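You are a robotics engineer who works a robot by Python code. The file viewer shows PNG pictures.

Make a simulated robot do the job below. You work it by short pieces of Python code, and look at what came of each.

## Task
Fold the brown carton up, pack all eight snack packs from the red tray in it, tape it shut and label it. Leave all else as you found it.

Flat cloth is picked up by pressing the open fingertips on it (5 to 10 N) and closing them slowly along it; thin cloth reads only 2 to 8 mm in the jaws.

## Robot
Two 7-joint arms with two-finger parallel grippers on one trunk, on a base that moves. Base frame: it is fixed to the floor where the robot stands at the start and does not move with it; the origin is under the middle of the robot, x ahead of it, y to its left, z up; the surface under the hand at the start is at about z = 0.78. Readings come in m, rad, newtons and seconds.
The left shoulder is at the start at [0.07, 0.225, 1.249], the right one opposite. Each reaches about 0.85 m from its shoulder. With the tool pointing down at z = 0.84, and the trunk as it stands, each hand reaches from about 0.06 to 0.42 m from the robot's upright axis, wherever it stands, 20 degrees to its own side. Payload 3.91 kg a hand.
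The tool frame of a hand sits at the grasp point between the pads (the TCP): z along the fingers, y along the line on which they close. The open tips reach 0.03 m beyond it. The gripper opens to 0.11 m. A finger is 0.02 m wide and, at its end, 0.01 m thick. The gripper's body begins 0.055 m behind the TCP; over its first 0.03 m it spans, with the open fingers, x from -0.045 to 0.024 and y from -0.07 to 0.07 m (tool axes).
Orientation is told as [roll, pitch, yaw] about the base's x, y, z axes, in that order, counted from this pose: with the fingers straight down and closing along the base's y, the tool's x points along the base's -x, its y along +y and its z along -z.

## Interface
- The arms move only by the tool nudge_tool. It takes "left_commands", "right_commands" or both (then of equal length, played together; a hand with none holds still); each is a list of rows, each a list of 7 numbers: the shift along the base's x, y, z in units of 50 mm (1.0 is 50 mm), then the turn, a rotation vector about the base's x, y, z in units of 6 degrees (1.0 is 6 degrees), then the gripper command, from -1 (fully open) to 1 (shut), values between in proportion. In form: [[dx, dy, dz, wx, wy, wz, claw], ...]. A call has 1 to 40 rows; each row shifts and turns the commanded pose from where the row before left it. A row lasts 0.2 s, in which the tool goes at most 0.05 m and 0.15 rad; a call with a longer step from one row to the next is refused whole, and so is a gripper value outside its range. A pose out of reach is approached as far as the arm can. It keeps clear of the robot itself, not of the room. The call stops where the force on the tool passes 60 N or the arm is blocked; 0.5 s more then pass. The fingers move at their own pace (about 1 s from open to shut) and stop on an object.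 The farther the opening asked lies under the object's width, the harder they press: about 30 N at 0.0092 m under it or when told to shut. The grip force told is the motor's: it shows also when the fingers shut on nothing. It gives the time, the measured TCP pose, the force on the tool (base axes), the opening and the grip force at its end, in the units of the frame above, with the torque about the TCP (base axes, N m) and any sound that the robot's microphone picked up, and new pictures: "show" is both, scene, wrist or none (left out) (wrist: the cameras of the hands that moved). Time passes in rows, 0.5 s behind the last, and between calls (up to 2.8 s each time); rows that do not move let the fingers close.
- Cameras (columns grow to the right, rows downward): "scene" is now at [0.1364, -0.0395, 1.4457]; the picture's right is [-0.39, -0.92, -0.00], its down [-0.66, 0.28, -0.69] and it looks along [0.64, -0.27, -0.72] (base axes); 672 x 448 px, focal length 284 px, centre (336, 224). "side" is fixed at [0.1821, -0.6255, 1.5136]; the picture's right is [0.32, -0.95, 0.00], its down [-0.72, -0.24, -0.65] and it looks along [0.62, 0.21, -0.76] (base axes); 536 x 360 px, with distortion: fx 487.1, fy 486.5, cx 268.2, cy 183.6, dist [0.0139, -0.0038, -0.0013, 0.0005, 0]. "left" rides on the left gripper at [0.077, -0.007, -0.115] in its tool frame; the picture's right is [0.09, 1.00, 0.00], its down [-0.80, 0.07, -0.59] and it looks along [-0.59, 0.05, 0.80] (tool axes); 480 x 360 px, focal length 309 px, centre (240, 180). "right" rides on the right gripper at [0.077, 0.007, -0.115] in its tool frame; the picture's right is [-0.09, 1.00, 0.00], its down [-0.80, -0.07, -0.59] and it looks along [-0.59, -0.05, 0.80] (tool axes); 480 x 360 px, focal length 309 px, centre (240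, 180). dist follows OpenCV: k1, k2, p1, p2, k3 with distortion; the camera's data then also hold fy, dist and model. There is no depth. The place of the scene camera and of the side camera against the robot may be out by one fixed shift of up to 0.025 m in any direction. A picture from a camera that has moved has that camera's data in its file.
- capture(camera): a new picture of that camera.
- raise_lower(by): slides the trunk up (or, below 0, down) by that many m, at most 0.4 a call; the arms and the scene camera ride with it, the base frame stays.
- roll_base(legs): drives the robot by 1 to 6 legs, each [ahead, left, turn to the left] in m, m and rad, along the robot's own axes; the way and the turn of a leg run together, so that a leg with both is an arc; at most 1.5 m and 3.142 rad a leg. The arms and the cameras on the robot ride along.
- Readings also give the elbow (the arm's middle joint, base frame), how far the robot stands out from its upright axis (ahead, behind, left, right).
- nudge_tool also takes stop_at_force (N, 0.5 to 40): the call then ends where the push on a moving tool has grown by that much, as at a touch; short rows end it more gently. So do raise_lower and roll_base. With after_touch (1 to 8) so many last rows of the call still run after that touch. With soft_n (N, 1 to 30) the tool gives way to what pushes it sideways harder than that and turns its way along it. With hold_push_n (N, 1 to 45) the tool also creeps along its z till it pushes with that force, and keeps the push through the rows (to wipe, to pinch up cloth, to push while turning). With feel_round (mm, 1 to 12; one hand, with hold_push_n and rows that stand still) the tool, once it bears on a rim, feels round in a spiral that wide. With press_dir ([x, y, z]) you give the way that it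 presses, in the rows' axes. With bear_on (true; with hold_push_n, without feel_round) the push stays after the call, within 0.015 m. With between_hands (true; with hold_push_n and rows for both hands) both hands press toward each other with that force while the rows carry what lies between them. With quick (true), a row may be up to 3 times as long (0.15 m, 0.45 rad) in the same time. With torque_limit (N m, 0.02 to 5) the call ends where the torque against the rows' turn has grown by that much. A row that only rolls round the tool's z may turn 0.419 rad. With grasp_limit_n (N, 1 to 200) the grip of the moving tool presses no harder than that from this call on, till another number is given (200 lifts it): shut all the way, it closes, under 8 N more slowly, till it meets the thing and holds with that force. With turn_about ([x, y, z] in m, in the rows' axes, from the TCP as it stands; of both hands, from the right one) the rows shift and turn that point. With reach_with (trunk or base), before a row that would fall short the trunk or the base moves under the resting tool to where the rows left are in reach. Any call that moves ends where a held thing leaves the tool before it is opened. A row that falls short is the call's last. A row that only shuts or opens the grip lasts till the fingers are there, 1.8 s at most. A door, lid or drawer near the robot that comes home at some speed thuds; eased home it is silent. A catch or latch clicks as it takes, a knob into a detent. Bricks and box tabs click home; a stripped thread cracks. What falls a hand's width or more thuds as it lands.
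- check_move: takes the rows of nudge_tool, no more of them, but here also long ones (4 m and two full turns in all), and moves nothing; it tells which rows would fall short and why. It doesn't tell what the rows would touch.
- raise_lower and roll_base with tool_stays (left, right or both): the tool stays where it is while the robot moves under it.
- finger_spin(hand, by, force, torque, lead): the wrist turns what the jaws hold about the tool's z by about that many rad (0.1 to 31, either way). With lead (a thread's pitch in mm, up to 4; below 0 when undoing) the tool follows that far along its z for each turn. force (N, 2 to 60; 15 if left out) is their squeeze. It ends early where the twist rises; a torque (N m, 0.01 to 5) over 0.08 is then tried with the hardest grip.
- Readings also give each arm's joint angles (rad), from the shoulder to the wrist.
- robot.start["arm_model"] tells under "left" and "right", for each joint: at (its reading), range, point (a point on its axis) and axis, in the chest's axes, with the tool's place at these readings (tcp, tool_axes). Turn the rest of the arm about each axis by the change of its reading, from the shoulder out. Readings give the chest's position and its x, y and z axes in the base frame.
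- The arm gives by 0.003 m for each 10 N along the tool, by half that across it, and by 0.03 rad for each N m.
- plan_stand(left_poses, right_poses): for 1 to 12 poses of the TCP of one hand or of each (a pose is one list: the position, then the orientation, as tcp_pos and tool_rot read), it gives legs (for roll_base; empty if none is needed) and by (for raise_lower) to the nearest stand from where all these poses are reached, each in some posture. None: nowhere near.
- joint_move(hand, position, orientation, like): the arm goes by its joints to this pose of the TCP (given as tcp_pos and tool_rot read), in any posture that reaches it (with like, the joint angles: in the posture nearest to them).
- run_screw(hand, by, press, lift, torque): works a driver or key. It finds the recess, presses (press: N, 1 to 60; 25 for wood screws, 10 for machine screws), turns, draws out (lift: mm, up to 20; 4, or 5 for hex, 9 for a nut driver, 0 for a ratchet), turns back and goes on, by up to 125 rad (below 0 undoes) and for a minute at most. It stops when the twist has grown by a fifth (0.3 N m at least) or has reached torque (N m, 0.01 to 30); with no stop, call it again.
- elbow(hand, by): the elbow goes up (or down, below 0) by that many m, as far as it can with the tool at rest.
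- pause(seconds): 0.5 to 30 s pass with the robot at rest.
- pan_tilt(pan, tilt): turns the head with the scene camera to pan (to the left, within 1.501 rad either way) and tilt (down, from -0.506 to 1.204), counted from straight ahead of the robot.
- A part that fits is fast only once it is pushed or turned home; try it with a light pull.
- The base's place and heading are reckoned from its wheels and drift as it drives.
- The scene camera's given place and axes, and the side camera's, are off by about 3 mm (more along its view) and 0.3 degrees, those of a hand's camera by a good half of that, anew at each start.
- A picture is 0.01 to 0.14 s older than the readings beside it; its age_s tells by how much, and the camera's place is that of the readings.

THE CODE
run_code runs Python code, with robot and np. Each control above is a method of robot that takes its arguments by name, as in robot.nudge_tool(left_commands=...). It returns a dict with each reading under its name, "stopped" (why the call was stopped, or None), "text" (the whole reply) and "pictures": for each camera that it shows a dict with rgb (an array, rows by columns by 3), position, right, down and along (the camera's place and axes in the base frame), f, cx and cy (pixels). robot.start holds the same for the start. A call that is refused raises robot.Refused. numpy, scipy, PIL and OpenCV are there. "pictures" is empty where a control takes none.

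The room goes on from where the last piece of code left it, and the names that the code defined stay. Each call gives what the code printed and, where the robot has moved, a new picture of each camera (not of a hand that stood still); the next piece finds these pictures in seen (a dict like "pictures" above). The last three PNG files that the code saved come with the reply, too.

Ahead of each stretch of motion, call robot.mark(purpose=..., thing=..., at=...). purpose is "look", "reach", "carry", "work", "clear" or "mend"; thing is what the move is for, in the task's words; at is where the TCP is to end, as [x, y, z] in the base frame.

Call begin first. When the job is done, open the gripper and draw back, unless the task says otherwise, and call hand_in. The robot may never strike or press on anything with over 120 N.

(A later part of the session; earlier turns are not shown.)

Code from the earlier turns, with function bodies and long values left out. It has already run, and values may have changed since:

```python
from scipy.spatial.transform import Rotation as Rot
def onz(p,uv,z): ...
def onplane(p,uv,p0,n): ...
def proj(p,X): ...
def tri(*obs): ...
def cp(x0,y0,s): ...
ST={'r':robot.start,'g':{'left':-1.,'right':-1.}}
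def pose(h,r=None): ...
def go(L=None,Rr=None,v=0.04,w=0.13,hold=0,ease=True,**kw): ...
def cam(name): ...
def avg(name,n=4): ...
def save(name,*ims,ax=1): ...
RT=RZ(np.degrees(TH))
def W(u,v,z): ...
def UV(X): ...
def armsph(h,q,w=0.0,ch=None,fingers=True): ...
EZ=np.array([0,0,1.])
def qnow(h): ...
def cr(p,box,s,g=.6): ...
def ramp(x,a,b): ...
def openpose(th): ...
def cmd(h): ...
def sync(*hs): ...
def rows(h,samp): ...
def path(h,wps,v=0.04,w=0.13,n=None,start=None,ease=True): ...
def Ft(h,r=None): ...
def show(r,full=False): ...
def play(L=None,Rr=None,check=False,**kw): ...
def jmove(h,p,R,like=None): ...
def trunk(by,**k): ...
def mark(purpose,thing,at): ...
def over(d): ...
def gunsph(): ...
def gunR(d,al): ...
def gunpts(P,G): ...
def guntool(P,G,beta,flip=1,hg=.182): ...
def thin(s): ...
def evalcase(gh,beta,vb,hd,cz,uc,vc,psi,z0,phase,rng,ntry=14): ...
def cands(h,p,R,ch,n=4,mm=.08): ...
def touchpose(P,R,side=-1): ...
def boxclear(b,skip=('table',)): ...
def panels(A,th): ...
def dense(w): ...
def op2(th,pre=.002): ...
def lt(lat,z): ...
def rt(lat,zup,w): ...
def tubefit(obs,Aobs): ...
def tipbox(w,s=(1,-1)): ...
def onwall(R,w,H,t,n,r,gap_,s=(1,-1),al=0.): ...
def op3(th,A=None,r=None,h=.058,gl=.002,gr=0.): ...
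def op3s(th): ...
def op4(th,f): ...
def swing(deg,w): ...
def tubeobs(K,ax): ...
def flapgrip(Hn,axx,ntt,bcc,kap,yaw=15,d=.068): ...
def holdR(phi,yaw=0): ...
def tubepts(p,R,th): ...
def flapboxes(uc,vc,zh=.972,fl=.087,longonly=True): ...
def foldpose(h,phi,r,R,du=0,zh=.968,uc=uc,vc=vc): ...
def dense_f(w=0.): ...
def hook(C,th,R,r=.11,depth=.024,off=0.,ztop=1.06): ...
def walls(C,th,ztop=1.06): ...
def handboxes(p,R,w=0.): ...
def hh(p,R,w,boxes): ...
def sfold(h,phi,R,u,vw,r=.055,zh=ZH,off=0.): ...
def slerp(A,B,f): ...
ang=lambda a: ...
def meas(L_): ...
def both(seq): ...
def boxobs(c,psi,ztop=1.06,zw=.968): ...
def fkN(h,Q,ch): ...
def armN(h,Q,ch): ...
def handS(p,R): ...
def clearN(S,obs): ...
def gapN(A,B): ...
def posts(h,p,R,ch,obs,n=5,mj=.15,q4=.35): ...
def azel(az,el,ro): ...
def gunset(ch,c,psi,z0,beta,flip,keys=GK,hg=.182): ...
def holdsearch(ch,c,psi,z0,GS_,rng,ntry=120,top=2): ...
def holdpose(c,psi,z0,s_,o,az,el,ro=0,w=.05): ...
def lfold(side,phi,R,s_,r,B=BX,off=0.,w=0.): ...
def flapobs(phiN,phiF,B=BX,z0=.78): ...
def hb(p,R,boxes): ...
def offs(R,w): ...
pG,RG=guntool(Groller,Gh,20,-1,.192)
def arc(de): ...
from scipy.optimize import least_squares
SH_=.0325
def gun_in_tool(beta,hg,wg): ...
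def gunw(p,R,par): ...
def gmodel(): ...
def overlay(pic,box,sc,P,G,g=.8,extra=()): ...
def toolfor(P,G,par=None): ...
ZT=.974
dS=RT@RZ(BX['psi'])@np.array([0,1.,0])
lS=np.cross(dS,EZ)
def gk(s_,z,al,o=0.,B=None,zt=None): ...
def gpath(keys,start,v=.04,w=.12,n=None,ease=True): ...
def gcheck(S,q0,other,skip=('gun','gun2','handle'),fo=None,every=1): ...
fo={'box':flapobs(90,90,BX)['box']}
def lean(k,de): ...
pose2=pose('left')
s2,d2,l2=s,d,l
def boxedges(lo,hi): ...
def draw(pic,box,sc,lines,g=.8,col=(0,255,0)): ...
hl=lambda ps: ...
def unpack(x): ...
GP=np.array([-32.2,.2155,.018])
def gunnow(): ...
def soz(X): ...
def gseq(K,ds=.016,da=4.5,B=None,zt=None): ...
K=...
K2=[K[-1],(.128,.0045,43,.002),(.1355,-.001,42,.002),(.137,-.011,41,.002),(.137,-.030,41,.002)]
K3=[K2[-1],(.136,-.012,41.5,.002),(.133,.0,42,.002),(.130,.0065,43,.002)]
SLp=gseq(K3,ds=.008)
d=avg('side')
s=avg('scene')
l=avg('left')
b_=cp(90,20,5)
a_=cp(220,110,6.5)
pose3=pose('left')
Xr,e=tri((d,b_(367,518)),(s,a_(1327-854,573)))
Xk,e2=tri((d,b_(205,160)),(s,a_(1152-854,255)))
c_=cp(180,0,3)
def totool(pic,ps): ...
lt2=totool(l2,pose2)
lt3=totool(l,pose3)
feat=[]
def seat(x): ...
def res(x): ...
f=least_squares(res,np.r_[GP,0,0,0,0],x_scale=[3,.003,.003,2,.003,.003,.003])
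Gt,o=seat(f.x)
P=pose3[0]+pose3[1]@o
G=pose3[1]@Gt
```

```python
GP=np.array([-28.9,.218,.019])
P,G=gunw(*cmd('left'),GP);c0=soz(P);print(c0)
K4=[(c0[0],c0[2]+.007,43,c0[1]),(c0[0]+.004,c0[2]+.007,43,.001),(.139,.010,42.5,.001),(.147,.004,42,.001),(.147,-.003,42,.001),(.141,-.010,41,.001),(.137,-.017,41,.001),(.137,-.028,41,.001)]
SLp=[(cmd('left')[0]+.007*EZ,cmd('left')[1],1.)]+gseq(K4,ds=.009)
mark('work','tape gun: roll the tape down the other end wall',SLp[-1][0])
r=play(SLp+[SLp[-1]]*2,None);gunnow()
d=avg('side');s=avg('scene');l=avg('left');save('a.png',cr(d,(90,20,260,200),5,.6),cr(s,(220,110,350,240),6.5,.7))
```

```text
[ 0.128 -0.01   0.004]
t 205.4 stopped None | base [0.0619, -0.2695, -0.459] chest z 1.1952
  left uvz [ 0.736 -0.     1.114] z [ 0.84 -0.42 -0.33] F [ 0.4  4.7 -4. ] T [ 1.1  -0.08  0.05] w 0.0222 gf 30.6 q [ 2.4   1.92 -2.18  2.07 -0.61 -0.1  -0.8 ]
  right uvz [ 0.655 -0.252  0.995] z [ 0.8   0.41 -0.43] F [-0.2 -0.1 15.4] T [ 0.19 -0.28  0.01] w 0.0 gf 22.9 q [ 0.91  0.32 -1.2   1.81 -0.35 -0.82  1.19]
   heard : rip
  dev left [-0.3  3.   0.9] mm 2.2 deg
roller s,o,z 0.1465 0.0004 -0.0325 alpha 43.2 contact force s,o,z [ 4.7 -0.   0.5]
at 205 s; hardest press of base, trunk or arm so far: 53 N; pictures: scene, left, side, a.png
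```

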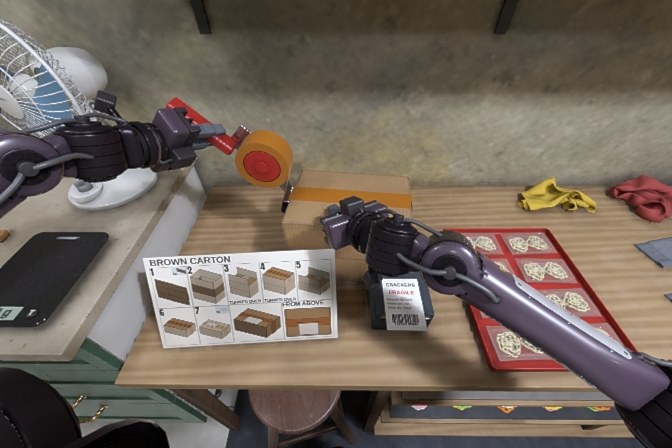

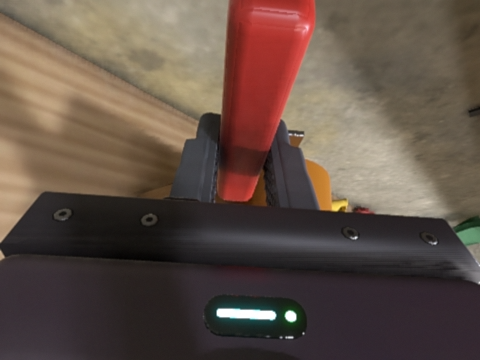

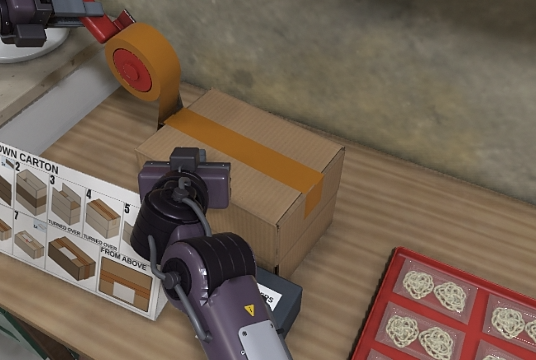

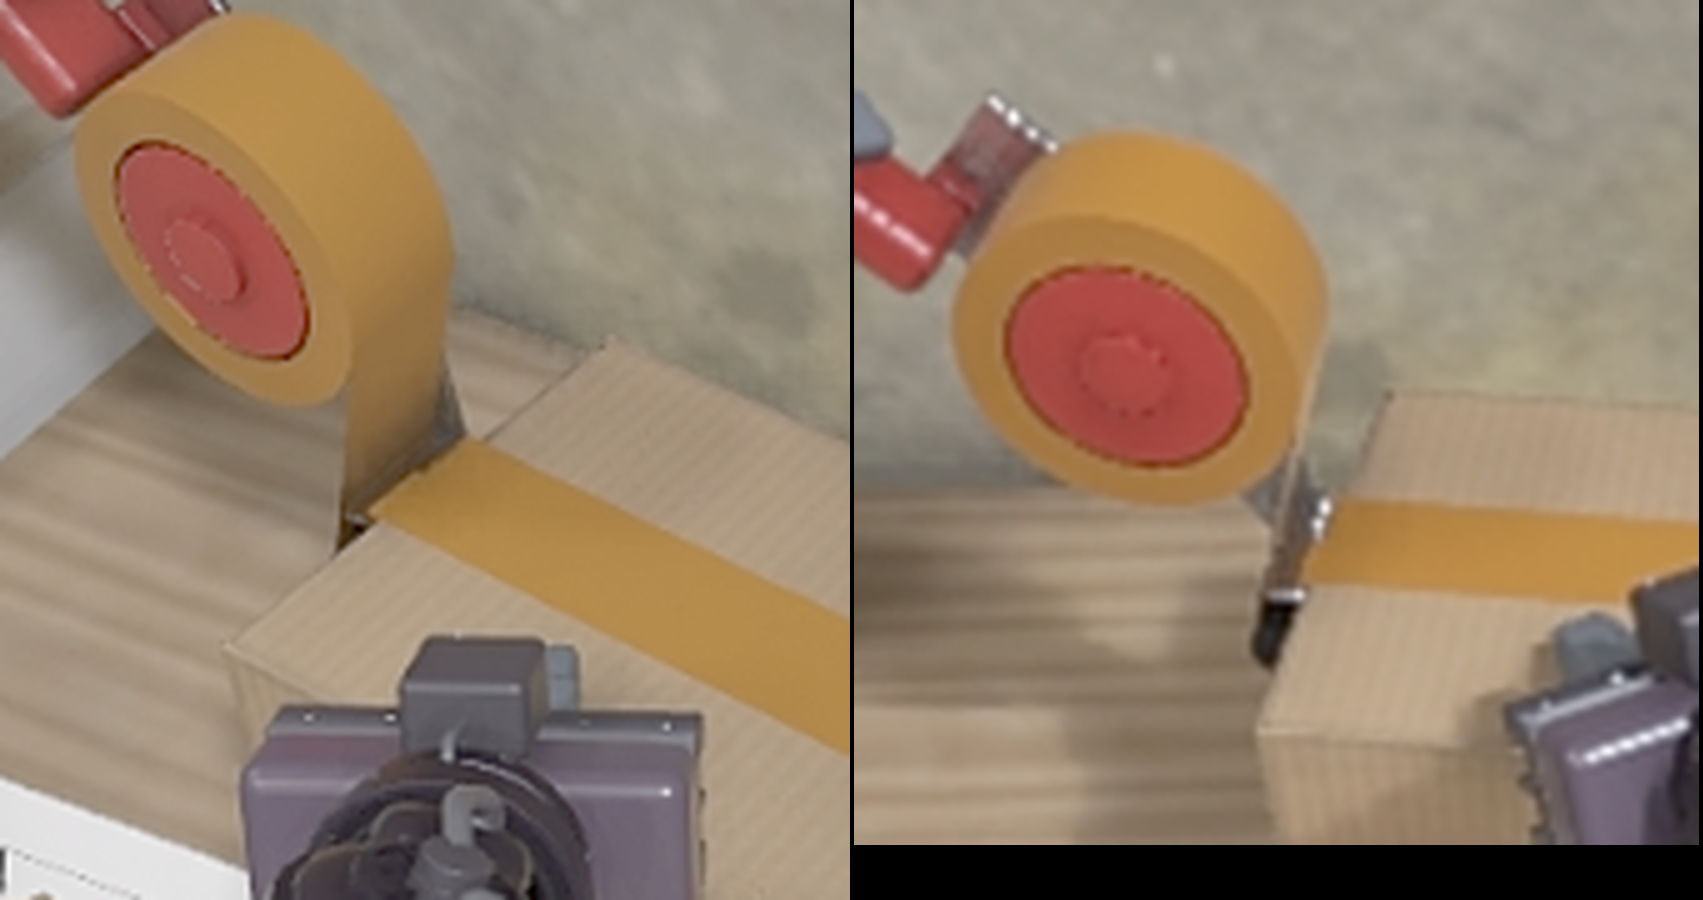

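```python
K5=[K4[-1],(.1375,-.058,41,.001)]
SLp=gseq(K5,ds=.008)
r=play(SLp+[SLp[-1]]*1,None);gunnow()
K6=[K5[-1],(.138,-.0585,50,.001),(.139,-.059,58,.001)]
SLp=gseq(K6,da=3)
mark('work','tape gun: cut the tape',SLp[-1][0])
r=play(SLp+[SLp[-1]]*2,None);gunnow()
d=avg('side');s=avg('scene');l=avg('left');save('a.png',cr(d,(90,20,260,200),5,.6),cr(s,(220,110,350,240),6.5,.7))
```

```text
t 206.7 stopped None | base [0.0618, -0.2696, -0.459] chest z 1.1926
  left uvz [ 0.736 -0.001  1.085] z [ 0.84 -0.42 -0.33] F [ 0.8  3.5 -2.9] T [ 1.04 -0.05  0.07] w 0.0221 gf 29.9 q [ 2.29  1.92 -2.2   2.06 -0.49 -0.1  -0.83]
  right uvz [ 0.655 -0.252  0.995] z [ 0.8   0.42 -0.43] F [ 0.   0.9 14.6] T [ 0.19 -0.29  0.  ] w 0.0 gf 23.2 q [ 0.91  0.31 -1.2   1.81 -0.36 -0.82  1.19]
   heard : rip
  dev left [0.4 1.6 2. ] mm 2.1 deg
roller s,o,z 0.1453 0.0011 -0.0612 alpha 43.1 contact force s,o,z [3.6 0.5 1.5]
t 208.4 stopped None | base [0.0619, -0.2695, -0.459] chest z 1.1926
  left uvz [ 0.733 -0.053  1.121] z [ 0.86 -0.31 -0.41] F [2.6 8.7 2.6] T [ 1.   -0.12  0.07] w 0.0222 gf 30.0 q [ 2.29  1.7  -2.09  2.17 -0.68 -0.36 -0.78]
  right uvz [ 0.655 -0.252  0.995] z [ 0.8   0.41 -0.43] F [-0.1 -0.2 14.9] T [ 0.11 -0.28  0.  ] w 0.0 gf 23.5 q [ 0.91  0.31 -1.2   1.81 -0.36 -0.82  1.19]
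   heard : snap
  dev left [1.2 3.8 3.8] mm 2.2 deg
roller s,o,z 0.1506 0.0042 -0.0581 alpha 60.1 contact force s,o,z [8.9 1.9 7. ]
at 208 s; hardest press of base, trunk or arm so far: 53 N; pictures: scene, left, side, a.png
```

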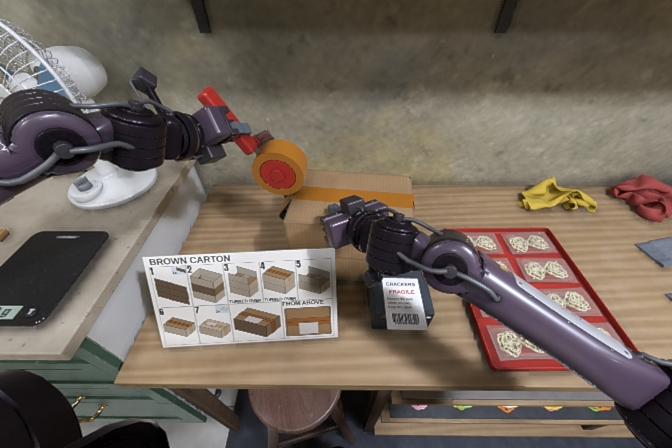

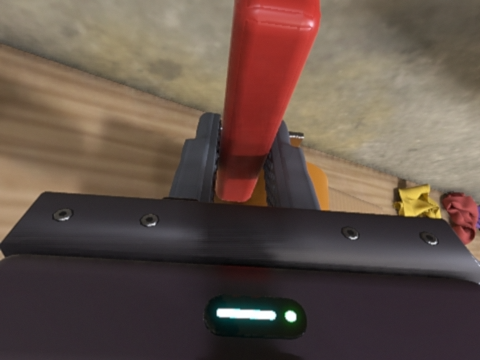

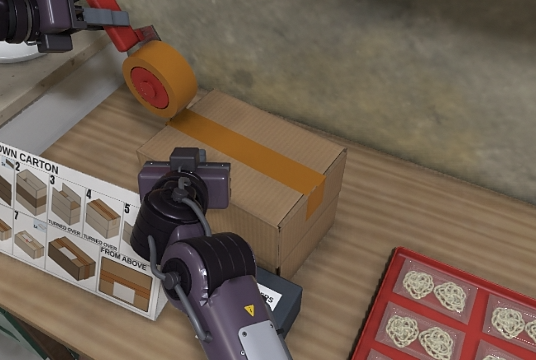

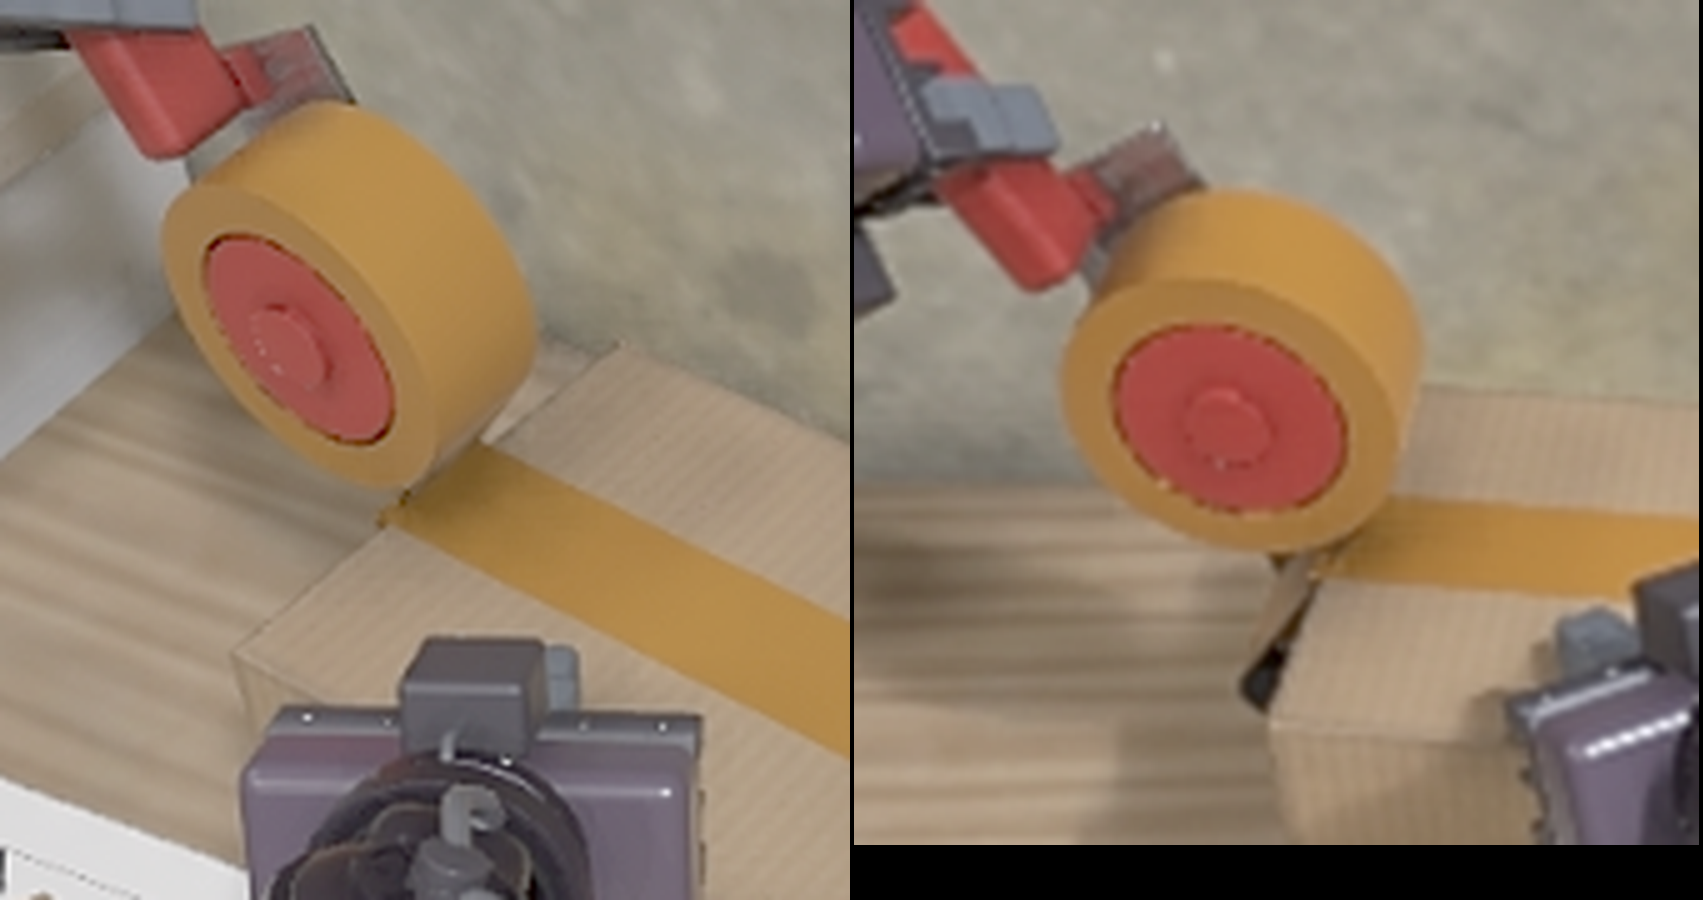

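```python
Gt,o=gun_in_tool(*GP)
Gset=RG@Gt;low=np.array([-.012,0,-.027])
Cpt=W(.679-.008,.0965,.780)
Pset=Cpt-Gset@low;pset,Rset=toolfor(Pset,Gset);print(UV(pset),UV(Pset))
S0=gseq([K6[-1],(.155,-.054,57,.001),(.185,-.054,55,.001)],ds=.02)
keys=[(W(.715,-.01,.885),slerp(gk(0,0,55)[1],Gset,.55)),(Pset+W(.004,-.012,.03),slerp(gk(0,0,55)[1],Gset,.95)),(Pset+.006*EZ,Gset)]
S1=gpath(keys,S0[-1],v=.035)
t=gcheck(S0+S1,qnow('left'),armsph('right',qnow('right'),0),fo=fo,every=2)
mark('carry','tape gun: back to its place',pset)
r=play(S0,None);gunnow()
d=avg('side');s=avg('scene');l=avg('left');save('a.png',cr(d,(60,0,260,200),4.5,.6),cr(s,(200,110,350,250),6,.7))
```

```text
[0.788 0.066 0.984] [0.659 0.096 0.807]
0 [ 0.733 -0.037  1.121] roller [ 0.744 -0.13   0.92 ] [ 2.31  1.76 -2.07  2.15 -0.7  -0.28 -0.79] e0.000 (0.093, 'fan') gun (-0.002, 'box') vsR 0.153 0.070
2 [ 0.736 -0.     1.117] roller [ 0.747 -0.1    0.92 ] [ 2.31  1.85 -2.05  2.09 -0.7  -0.19 -0.87] e0.000 (0.052, 'fan') gun (0.024, 'box') vsR 0.181 0.099
4 [0.752 0.006 1.109] roller [ 0.737 -0.072  0.903] [ 2.31  1.71 -2.03  1.98 -0.86 -0.14 -0.84] e0.000 (0.057, 'fan') gun (0.033, 'box') vsR 0.189 0.116
6 [0.773 0.014 1.099] roller [ 0.723 -0.033  0.889] [ 2.3   1.5  -2.03  1.79 -1.02 -0.06 -0.85] e0.000 (0.065, 'fan') gun (0.056, 'box') vsR 0.202 0.135
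8 [0.786 0.029 1.075] roller [0.701 0.014 0.871] [ 2.27  1.33 -2.07  1.61 -1.14  0.01 -0.92] e0.000 (0.061, 'fan') gun (0.072, 'table') vsR 0.212 0.159
10 [0.786 0.053 1.031] roller [0.67  0.069 0.843] [ 2.2   1.21 -2.14  1.47 -1.21  0.05 -1.02] e0.000 (0.046, 'fan') gun (0.042, 'table') vsR 0.223 0.201
12 [0.788 0.066 0.99 ] roller [0.659 0.096 0.813] [ 2.12  1.15 -2.19  1.39 -1.19  0.07 -1.06] e0.000 (0.039, 'fan') gun (0.011, 'table') vsR 0.230 0.229
t 209.8 stopped None | base [0.0618, -0.2696, -0.459] chest z 1.1963
  left uvz [ 0.736 -0.001  1.116] z [ 0.85 -0.34 -0.4 ] F [-0.4  0.  -4.8] T [0.28 0.03 0.01] w 0.0217 gf 29.1 q [ 2.35  1.85 -2.1   2.09 -0.7  -0.2  -0.89]
  right uvz [ 0.654 -0.252  0.995] z [ 0.8   0.41 -0.43] F [ 0.3 -1.5 15.7] T [ 0.14 -0.33 -0.02] w 0.0 gf 23.3 q [ 0.91  0.31 -1.2   1.81 -0.35 -0.82  1.19]
  dev left [-0.6 -1.1 -0.9] mm 0.8 deg
roller s,o,z 0.1865 -0.0001 -0.0563 alpha 55.8 contact force s,o,z [-0.  -0.4 -0.4]
at 210 s; hardest press of base, trunk or arm so far: 53 N; pictures: scene, left, side, a.png
```

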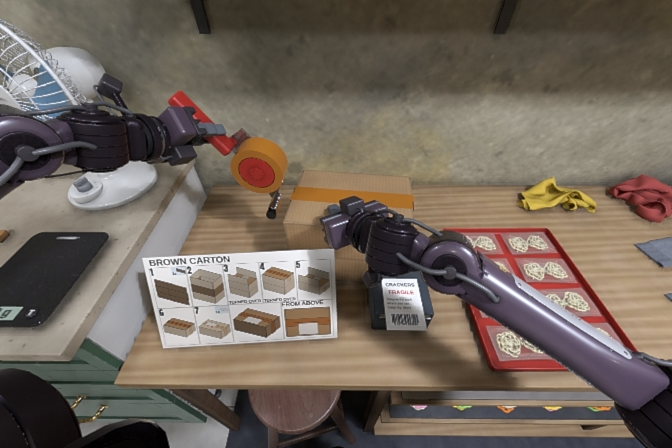

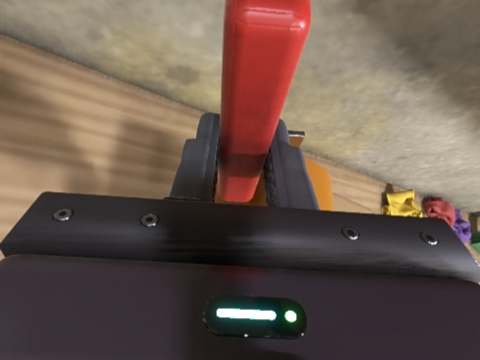

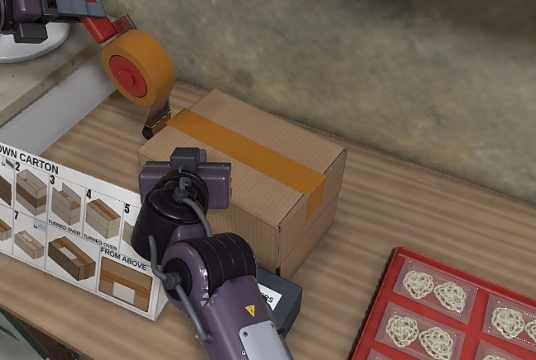

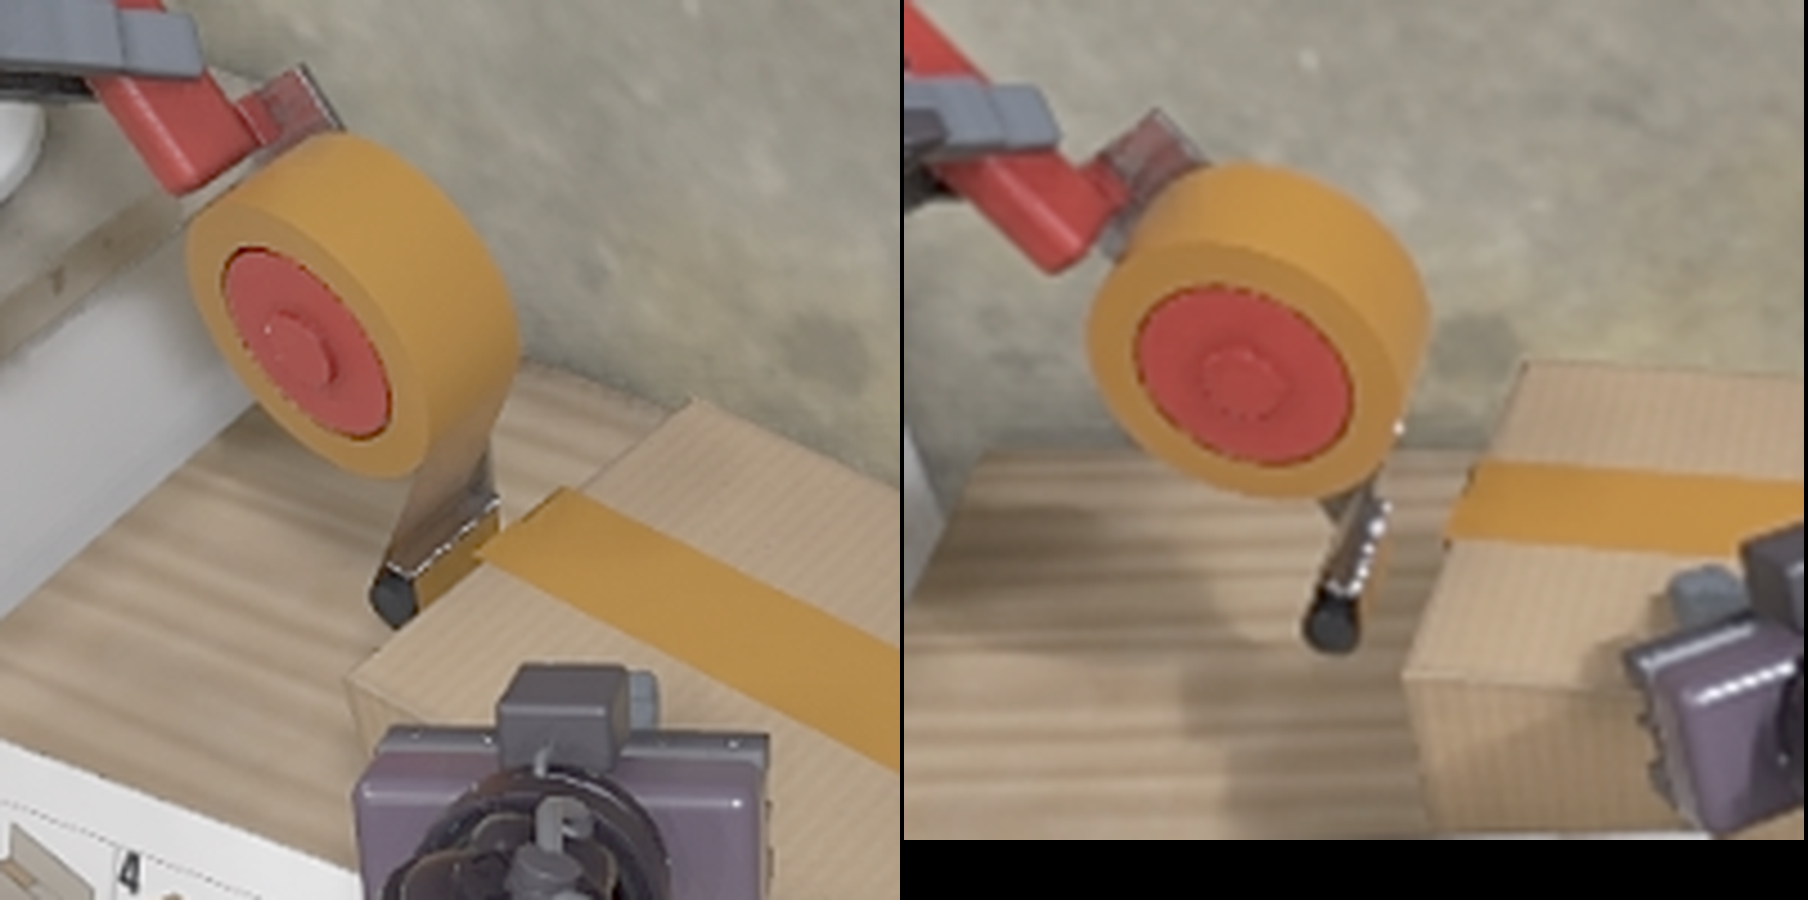

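```python
import inspect,time
for s_ in S1: print(UV(s_[0]), (s_[1][:,2]@RT).round(2))
print(GP)
a=cam('scene');b=cam('side');c=cam('left')
from PIL import Image
Image.fromarray(a['rgb']).resize((1344,896),Image.LANCZOS).save('a.png')
Image.fromarray(b['rgb']).resize((1072,720),Image.LANCZOS).save('b.png')
Image.fromarray(c['rgb']).resize((960,720),Image.LANCZOS).save('c.png')
```

```text
[0.742 0.002 1.115] [ 0.83 -0.34 -0.44]
[0.752 0.006 1.109] [ 0.79 -0.32 -0.53]
[0.763 0.01  1.104] [ 0.74 -0.29 -0.61]
[0.773 0.014 1.099] [ 0.68 -0.25 -0.69]
[0.784 0.018 1.094] [ 0.62 -0.21 -0.76]
[0.786 0.029 1.075] [ 0.55 -0.16 -0.82]
[0.786 0.041 1.053] [ 0.49 -0.11 -0.87]
[0.786 0.053 1.031] [ 0.41 -0.05 -0.91]
[0.787 0.063 1.005] [ 0.36 -0.01 -0.93]
[0.788 0.066 0.99 ] [ 0.34  0.   -0.94]
[-28.9     0.218   0.019]
at 210 s; hardest press of base, trunk or arm so far: 53 N; pictures: a.png, b.png, c.png
```

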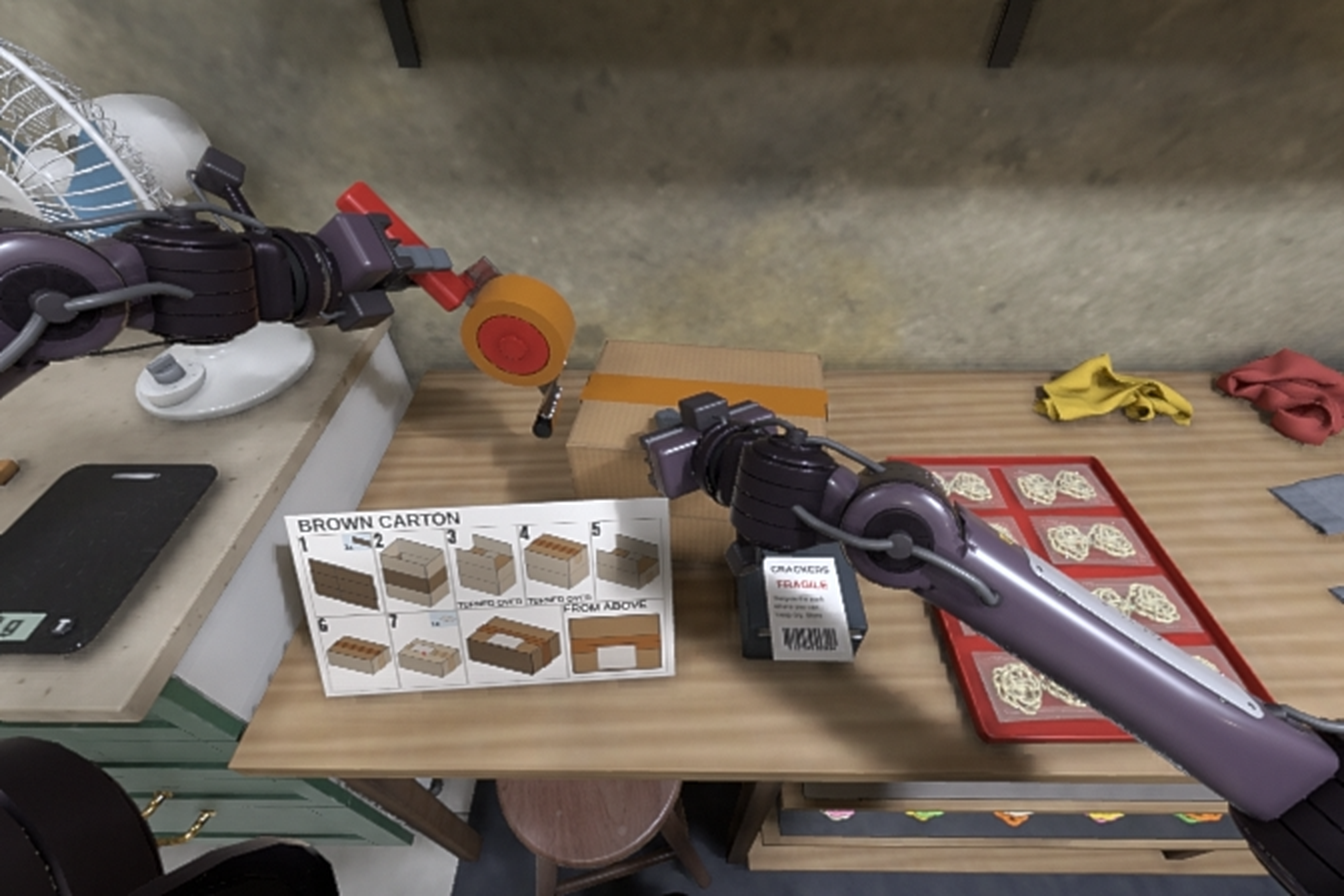

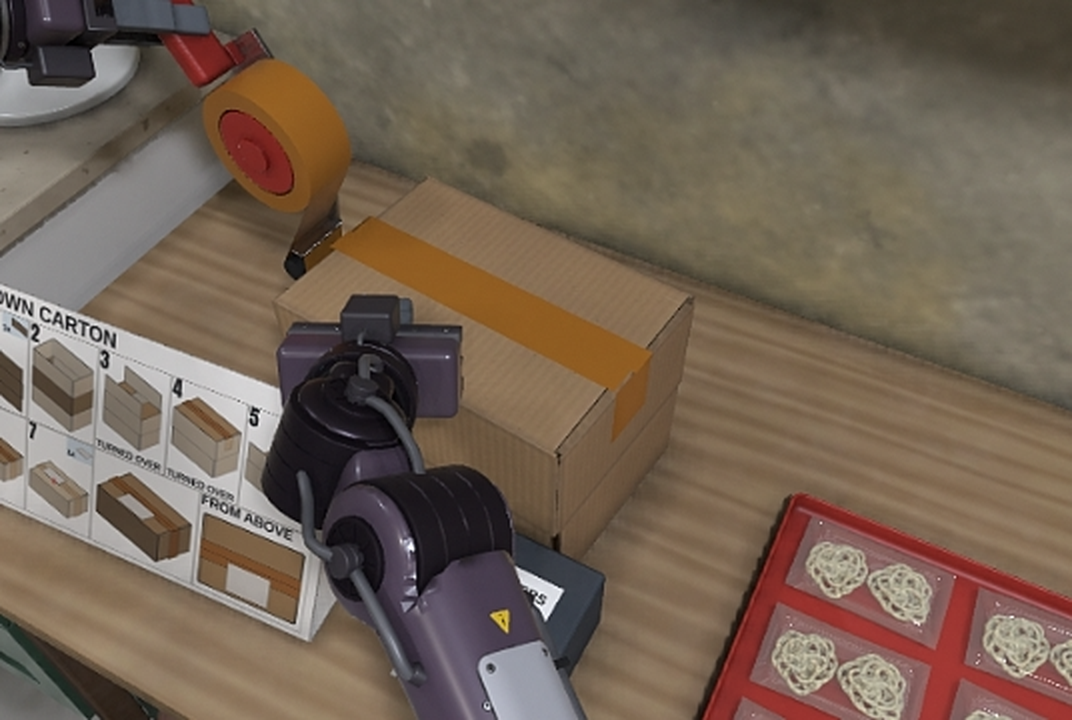

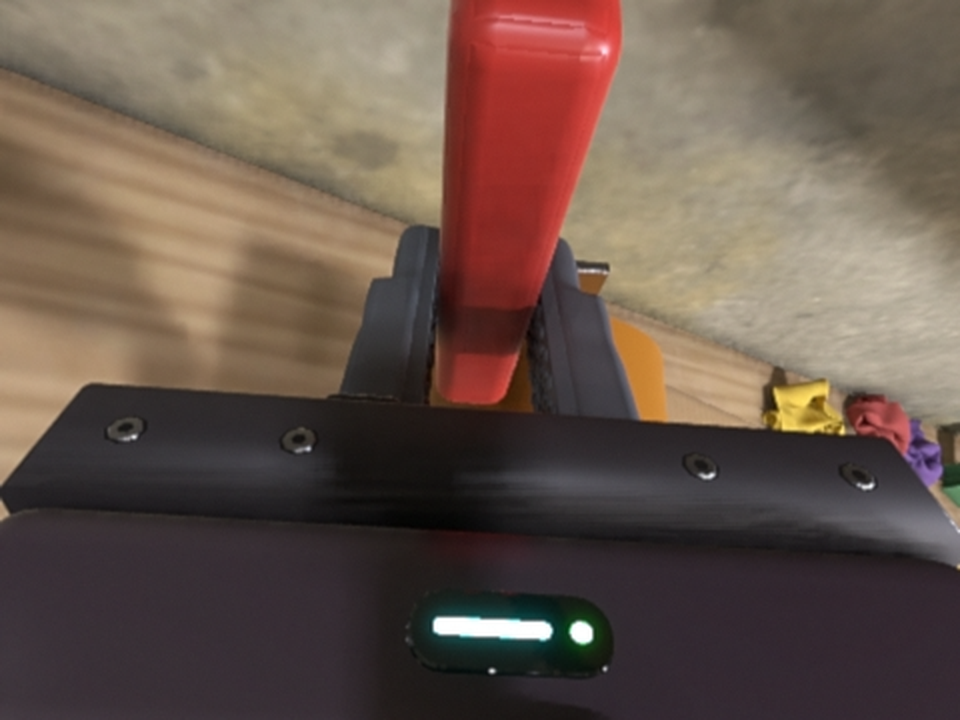

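```python
mark('carry','tape gun',pset)
r=play(S1+[S1[-1]]*2)
a=cam('scene');b=cam('side')
P,G=gunw(*pose('left'),GP)
print(UV(P),(G.T@RT).round(2))
save('a.png',overlay(a,np.array((140,100,340,280)),5,P,G))
save('b.png',overlay(b,np.array((0,0,240,200)),4,P,G))
```

```text
t 212.7 stopped None | base [0.0618, -0.2696, -0.459] chest z 1.1923
  left uvz [0.787 0.064 0.99 ] z [ 0.35  0.02 -0.94] F [ 0.1  0.2 -4.3] T [ 0.06 -0.19  0.01] w 0.0217 gf 29.8 q [ 2.14  1.13 -2.25  1.39 -1.16  0.08 -1.05]
  right uvz [ 0.654 -0.252  0.995] z [ 0.8   0.41 -0.43] F [ 0.1  0.2 15.8] T [ 0.17 -0.35  0.01] w 0.0 gf 23.3 q [ 0.91  0.31 -1.2   1.81 -0.36 -0.82  1.19]
  dev left [-0.6 -1.8  0.7] mm 0.8 deg
[0.659 0.097 0.813] [[ 0.65 -0.    0.76]
 [ 0.01 -1.   -0.01]
 [-0.76 -0.02  0.65]]
at 213 s; hardest press of base, trunk or arm so far: 53 N; pictures: scene, left, side, a.png, b.png
```

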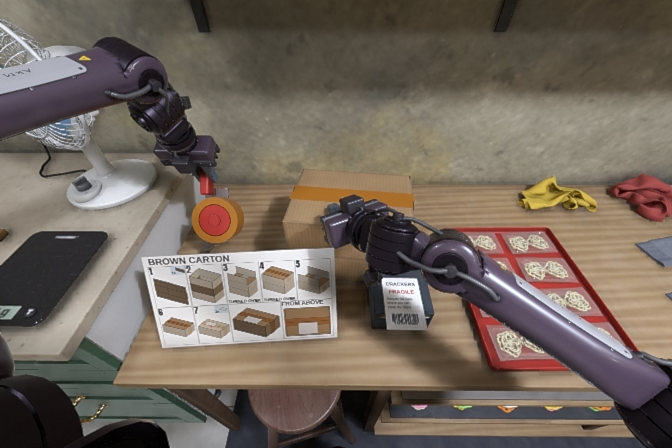

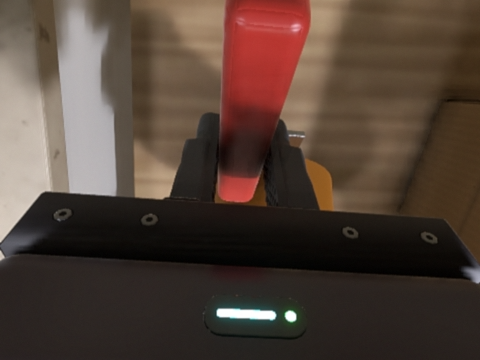

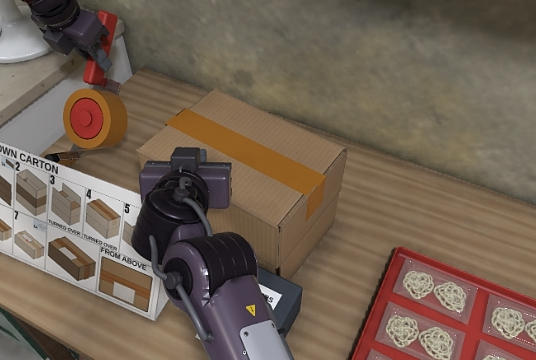

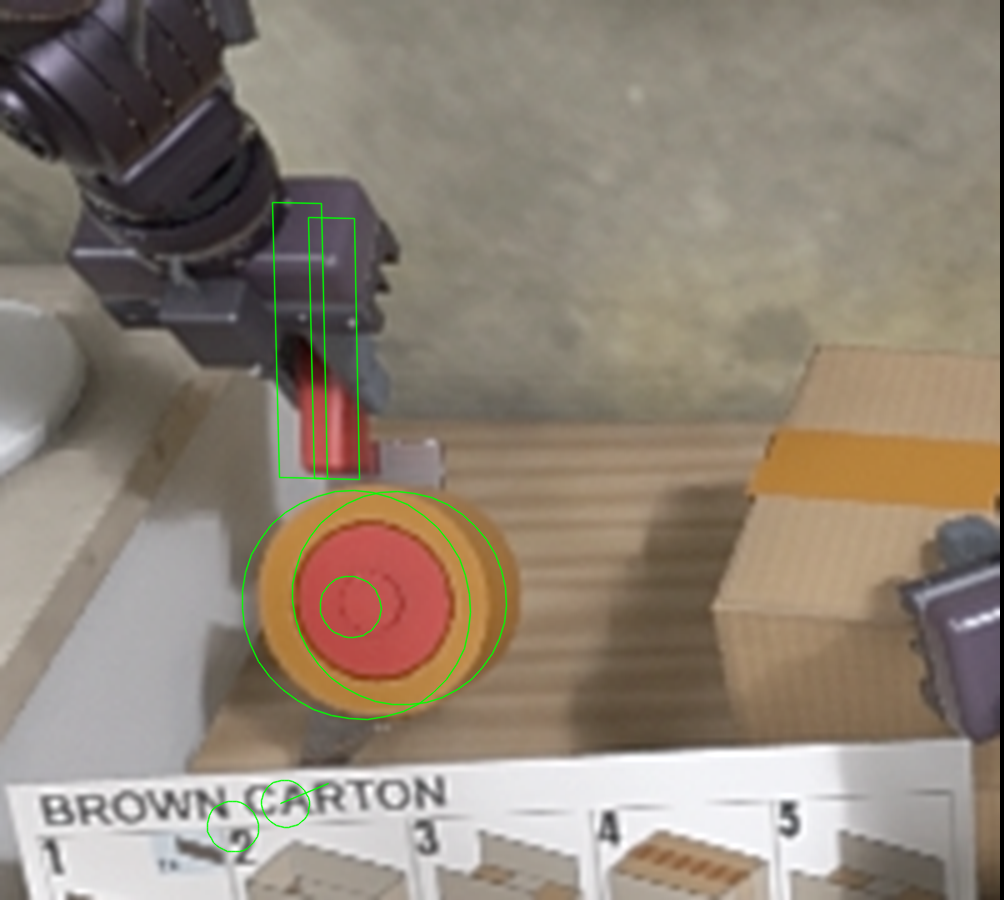

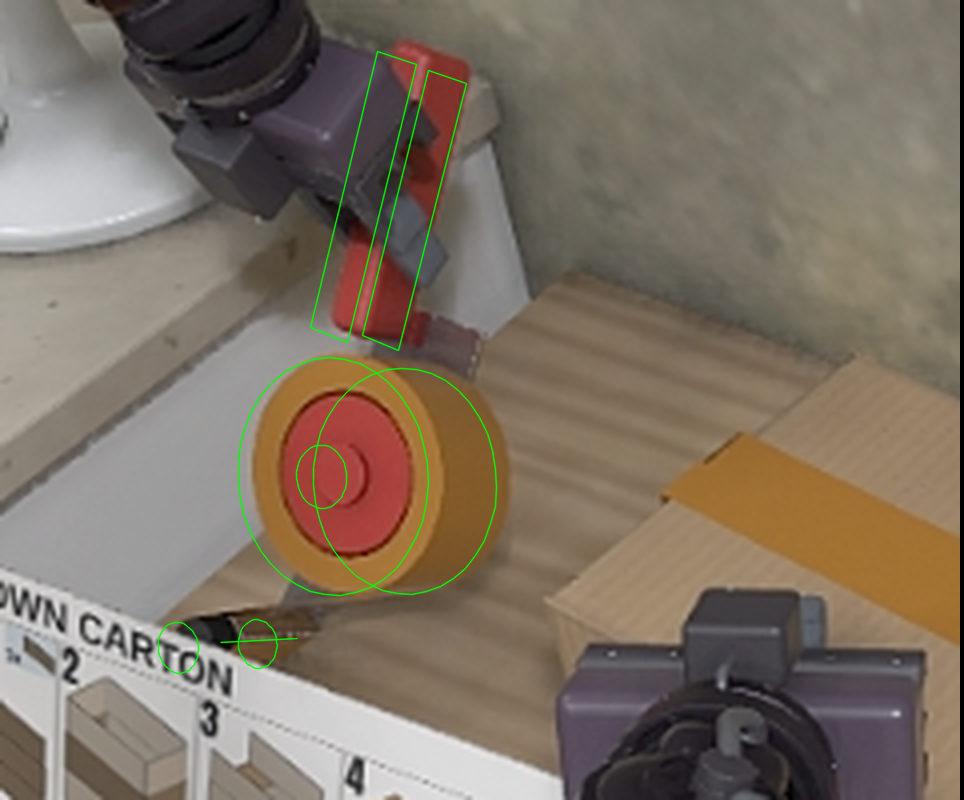

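```python
p,R=cmd('left')
r=go(L=[(p+W(0,0,-0.018),R,1.0)],v=0.004,stop_at_force=2.0,ease=False)
b=cam('side')
P,G=gunw(*pose('left'),GP)
save('b.png',overlay(b,np.array((0,0,240,200)),4,P,G))
```

```text
t 213.6 stopped stopped in row 2 (left hand): the force on the tool changed by as much as was asked; the commanded pose now lies on the row's line, as far along as the tool got | base [0.0619, -0.2696, -0.459] chest z 1.1926
  left uvz [0.788 0.064 0.988] z [ 0.34  0.02 -0.94] F [ 0.2 -0.8 -0.8] T [ 0.   -0.02  0.01] w 0.0438 gf 0.0 q [ 2.14  1.13 -2.24  1.39 -1.16  0.08 -1.05]
  right uvz [ 0.655 -0.253  0.995] z [ 0.8   0.41 -0.43] F [0.4 0.3 2. ] T [-0.02 -0.02  0.02] w 0.0 gf 23.1 q [ 0.91  0.32 -1.2   1.82 -0.35 -0.82  1.19]
  dev left [ 0.3 -1.9 16.6] mm 0.9 deg
at 214 s; hardest press of base, trunk or arm so far: 53 N; pictures: scene, left, side, b.png
```

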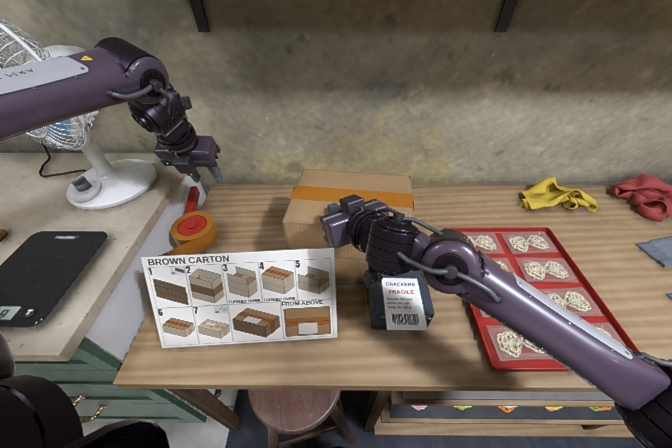

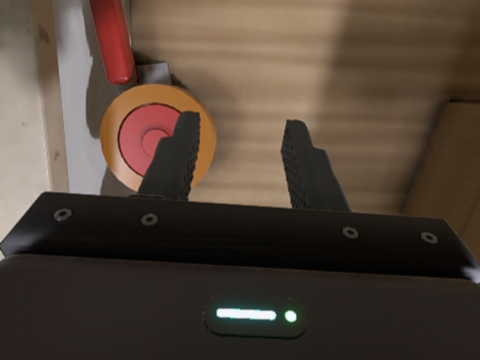

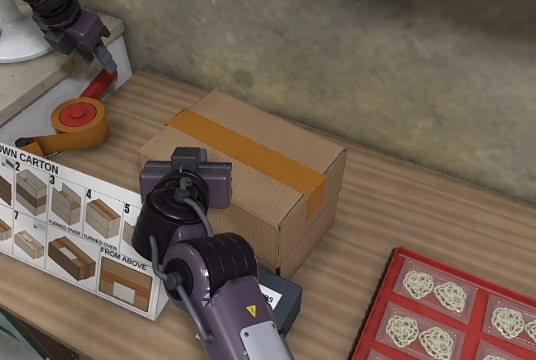

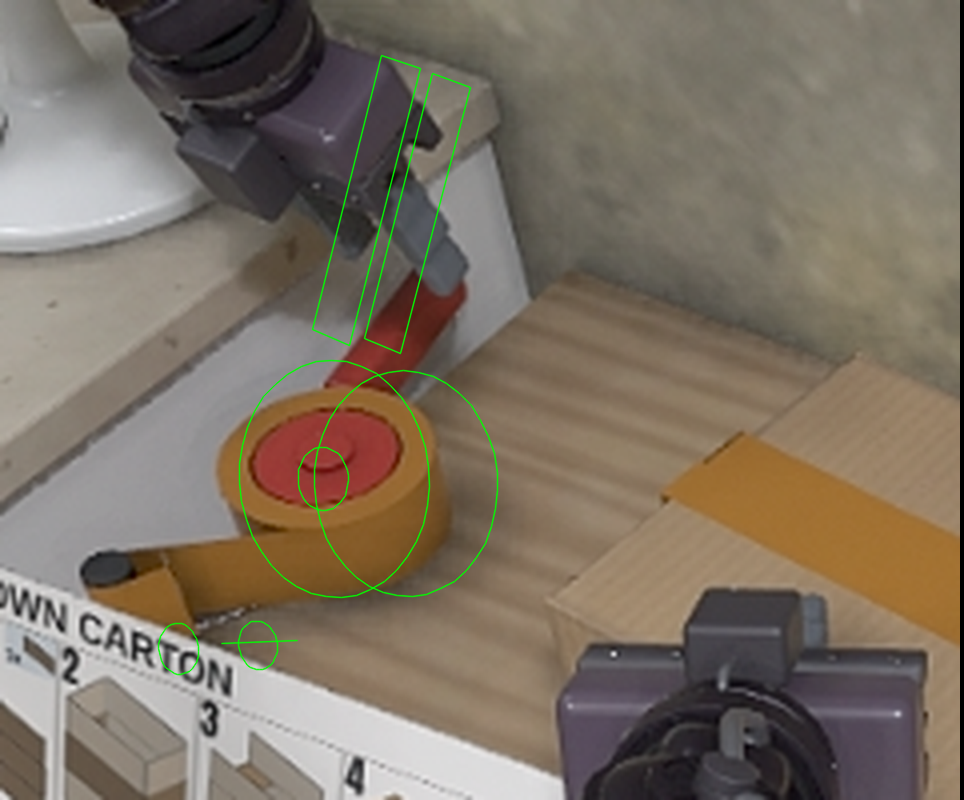

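```python
print(ST['r']['text'])
a=avg('scene');b=avg('side');c=avg('left')
save('a.png',cr(a,(120,150,280,290),7,.7))
save('b.png',cr(b,(0,40,180,200),6,.7))
save('c.png',cr(c,(0,0,300,220),4,.7))
```

```text
clock: 213.6
left_tcp_pos: [0.7867, -0.081, 0.9882]
left_tool_rot: [-0.016, 0.349, 2.961]
left_force: [0.1, -0.8, -0.8]
left_wrist_torque: [0.0, -0.02, 0.01]
left_grip_width: 0.0438
left_grip_force: 0.0
left_joint angles: [2.14, 1.127, -2.244, 1.388, -1.161, 0.075, -1.049]
left_elbow: [0.453, 0.0764, 1.2562]
right_tcp_pos: [0.5981, -0.3685, 0.9947]
right_tool_rot: [-0.001, -1.131, 0.294]
right_force: [0.4, 0.2, 2.0]
right_wrist_torque: [-0.02, -0.02, 0.02]
right_grip_width: 0.0
right_grip_force: 23.1
right_joint angles: [0.906, 0.316, -1.196, 1.817, -0.354, -0.822, 1.187]
right_elbow: [0.1965, -0.676, 1.0167]
left joints allow a turn about the tool's z of: [1.92, -4.189]
trunk travel left (down, up): [-0.685, 0.255]
robot x, y, heading: [0.0619, -0.2696, -0.459]
stands out: [0.62, 0.265, 0.557, 0.369]
chest position: [0.0576, -0.276, 1.1926]
chest axes: [[0.8974, -0.4411, 0.0003], [0.4411, 0.8974, 0.0017], [-0.001, -0.0014, 1.0]]
head pan, tilt: [0.298, 0.799]
hardest press of base, trunk or arm so far: 53 N
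stops so far: 2
stopped in row 2 (left hand): the force on the tool changed by as much as was asked; the commanded pose now lies on the row's line, as far along as the tool got
at 214 s; hardest press of base, trunk or arm so far: 53 N; pictures: a.png, b.png, c.png
```

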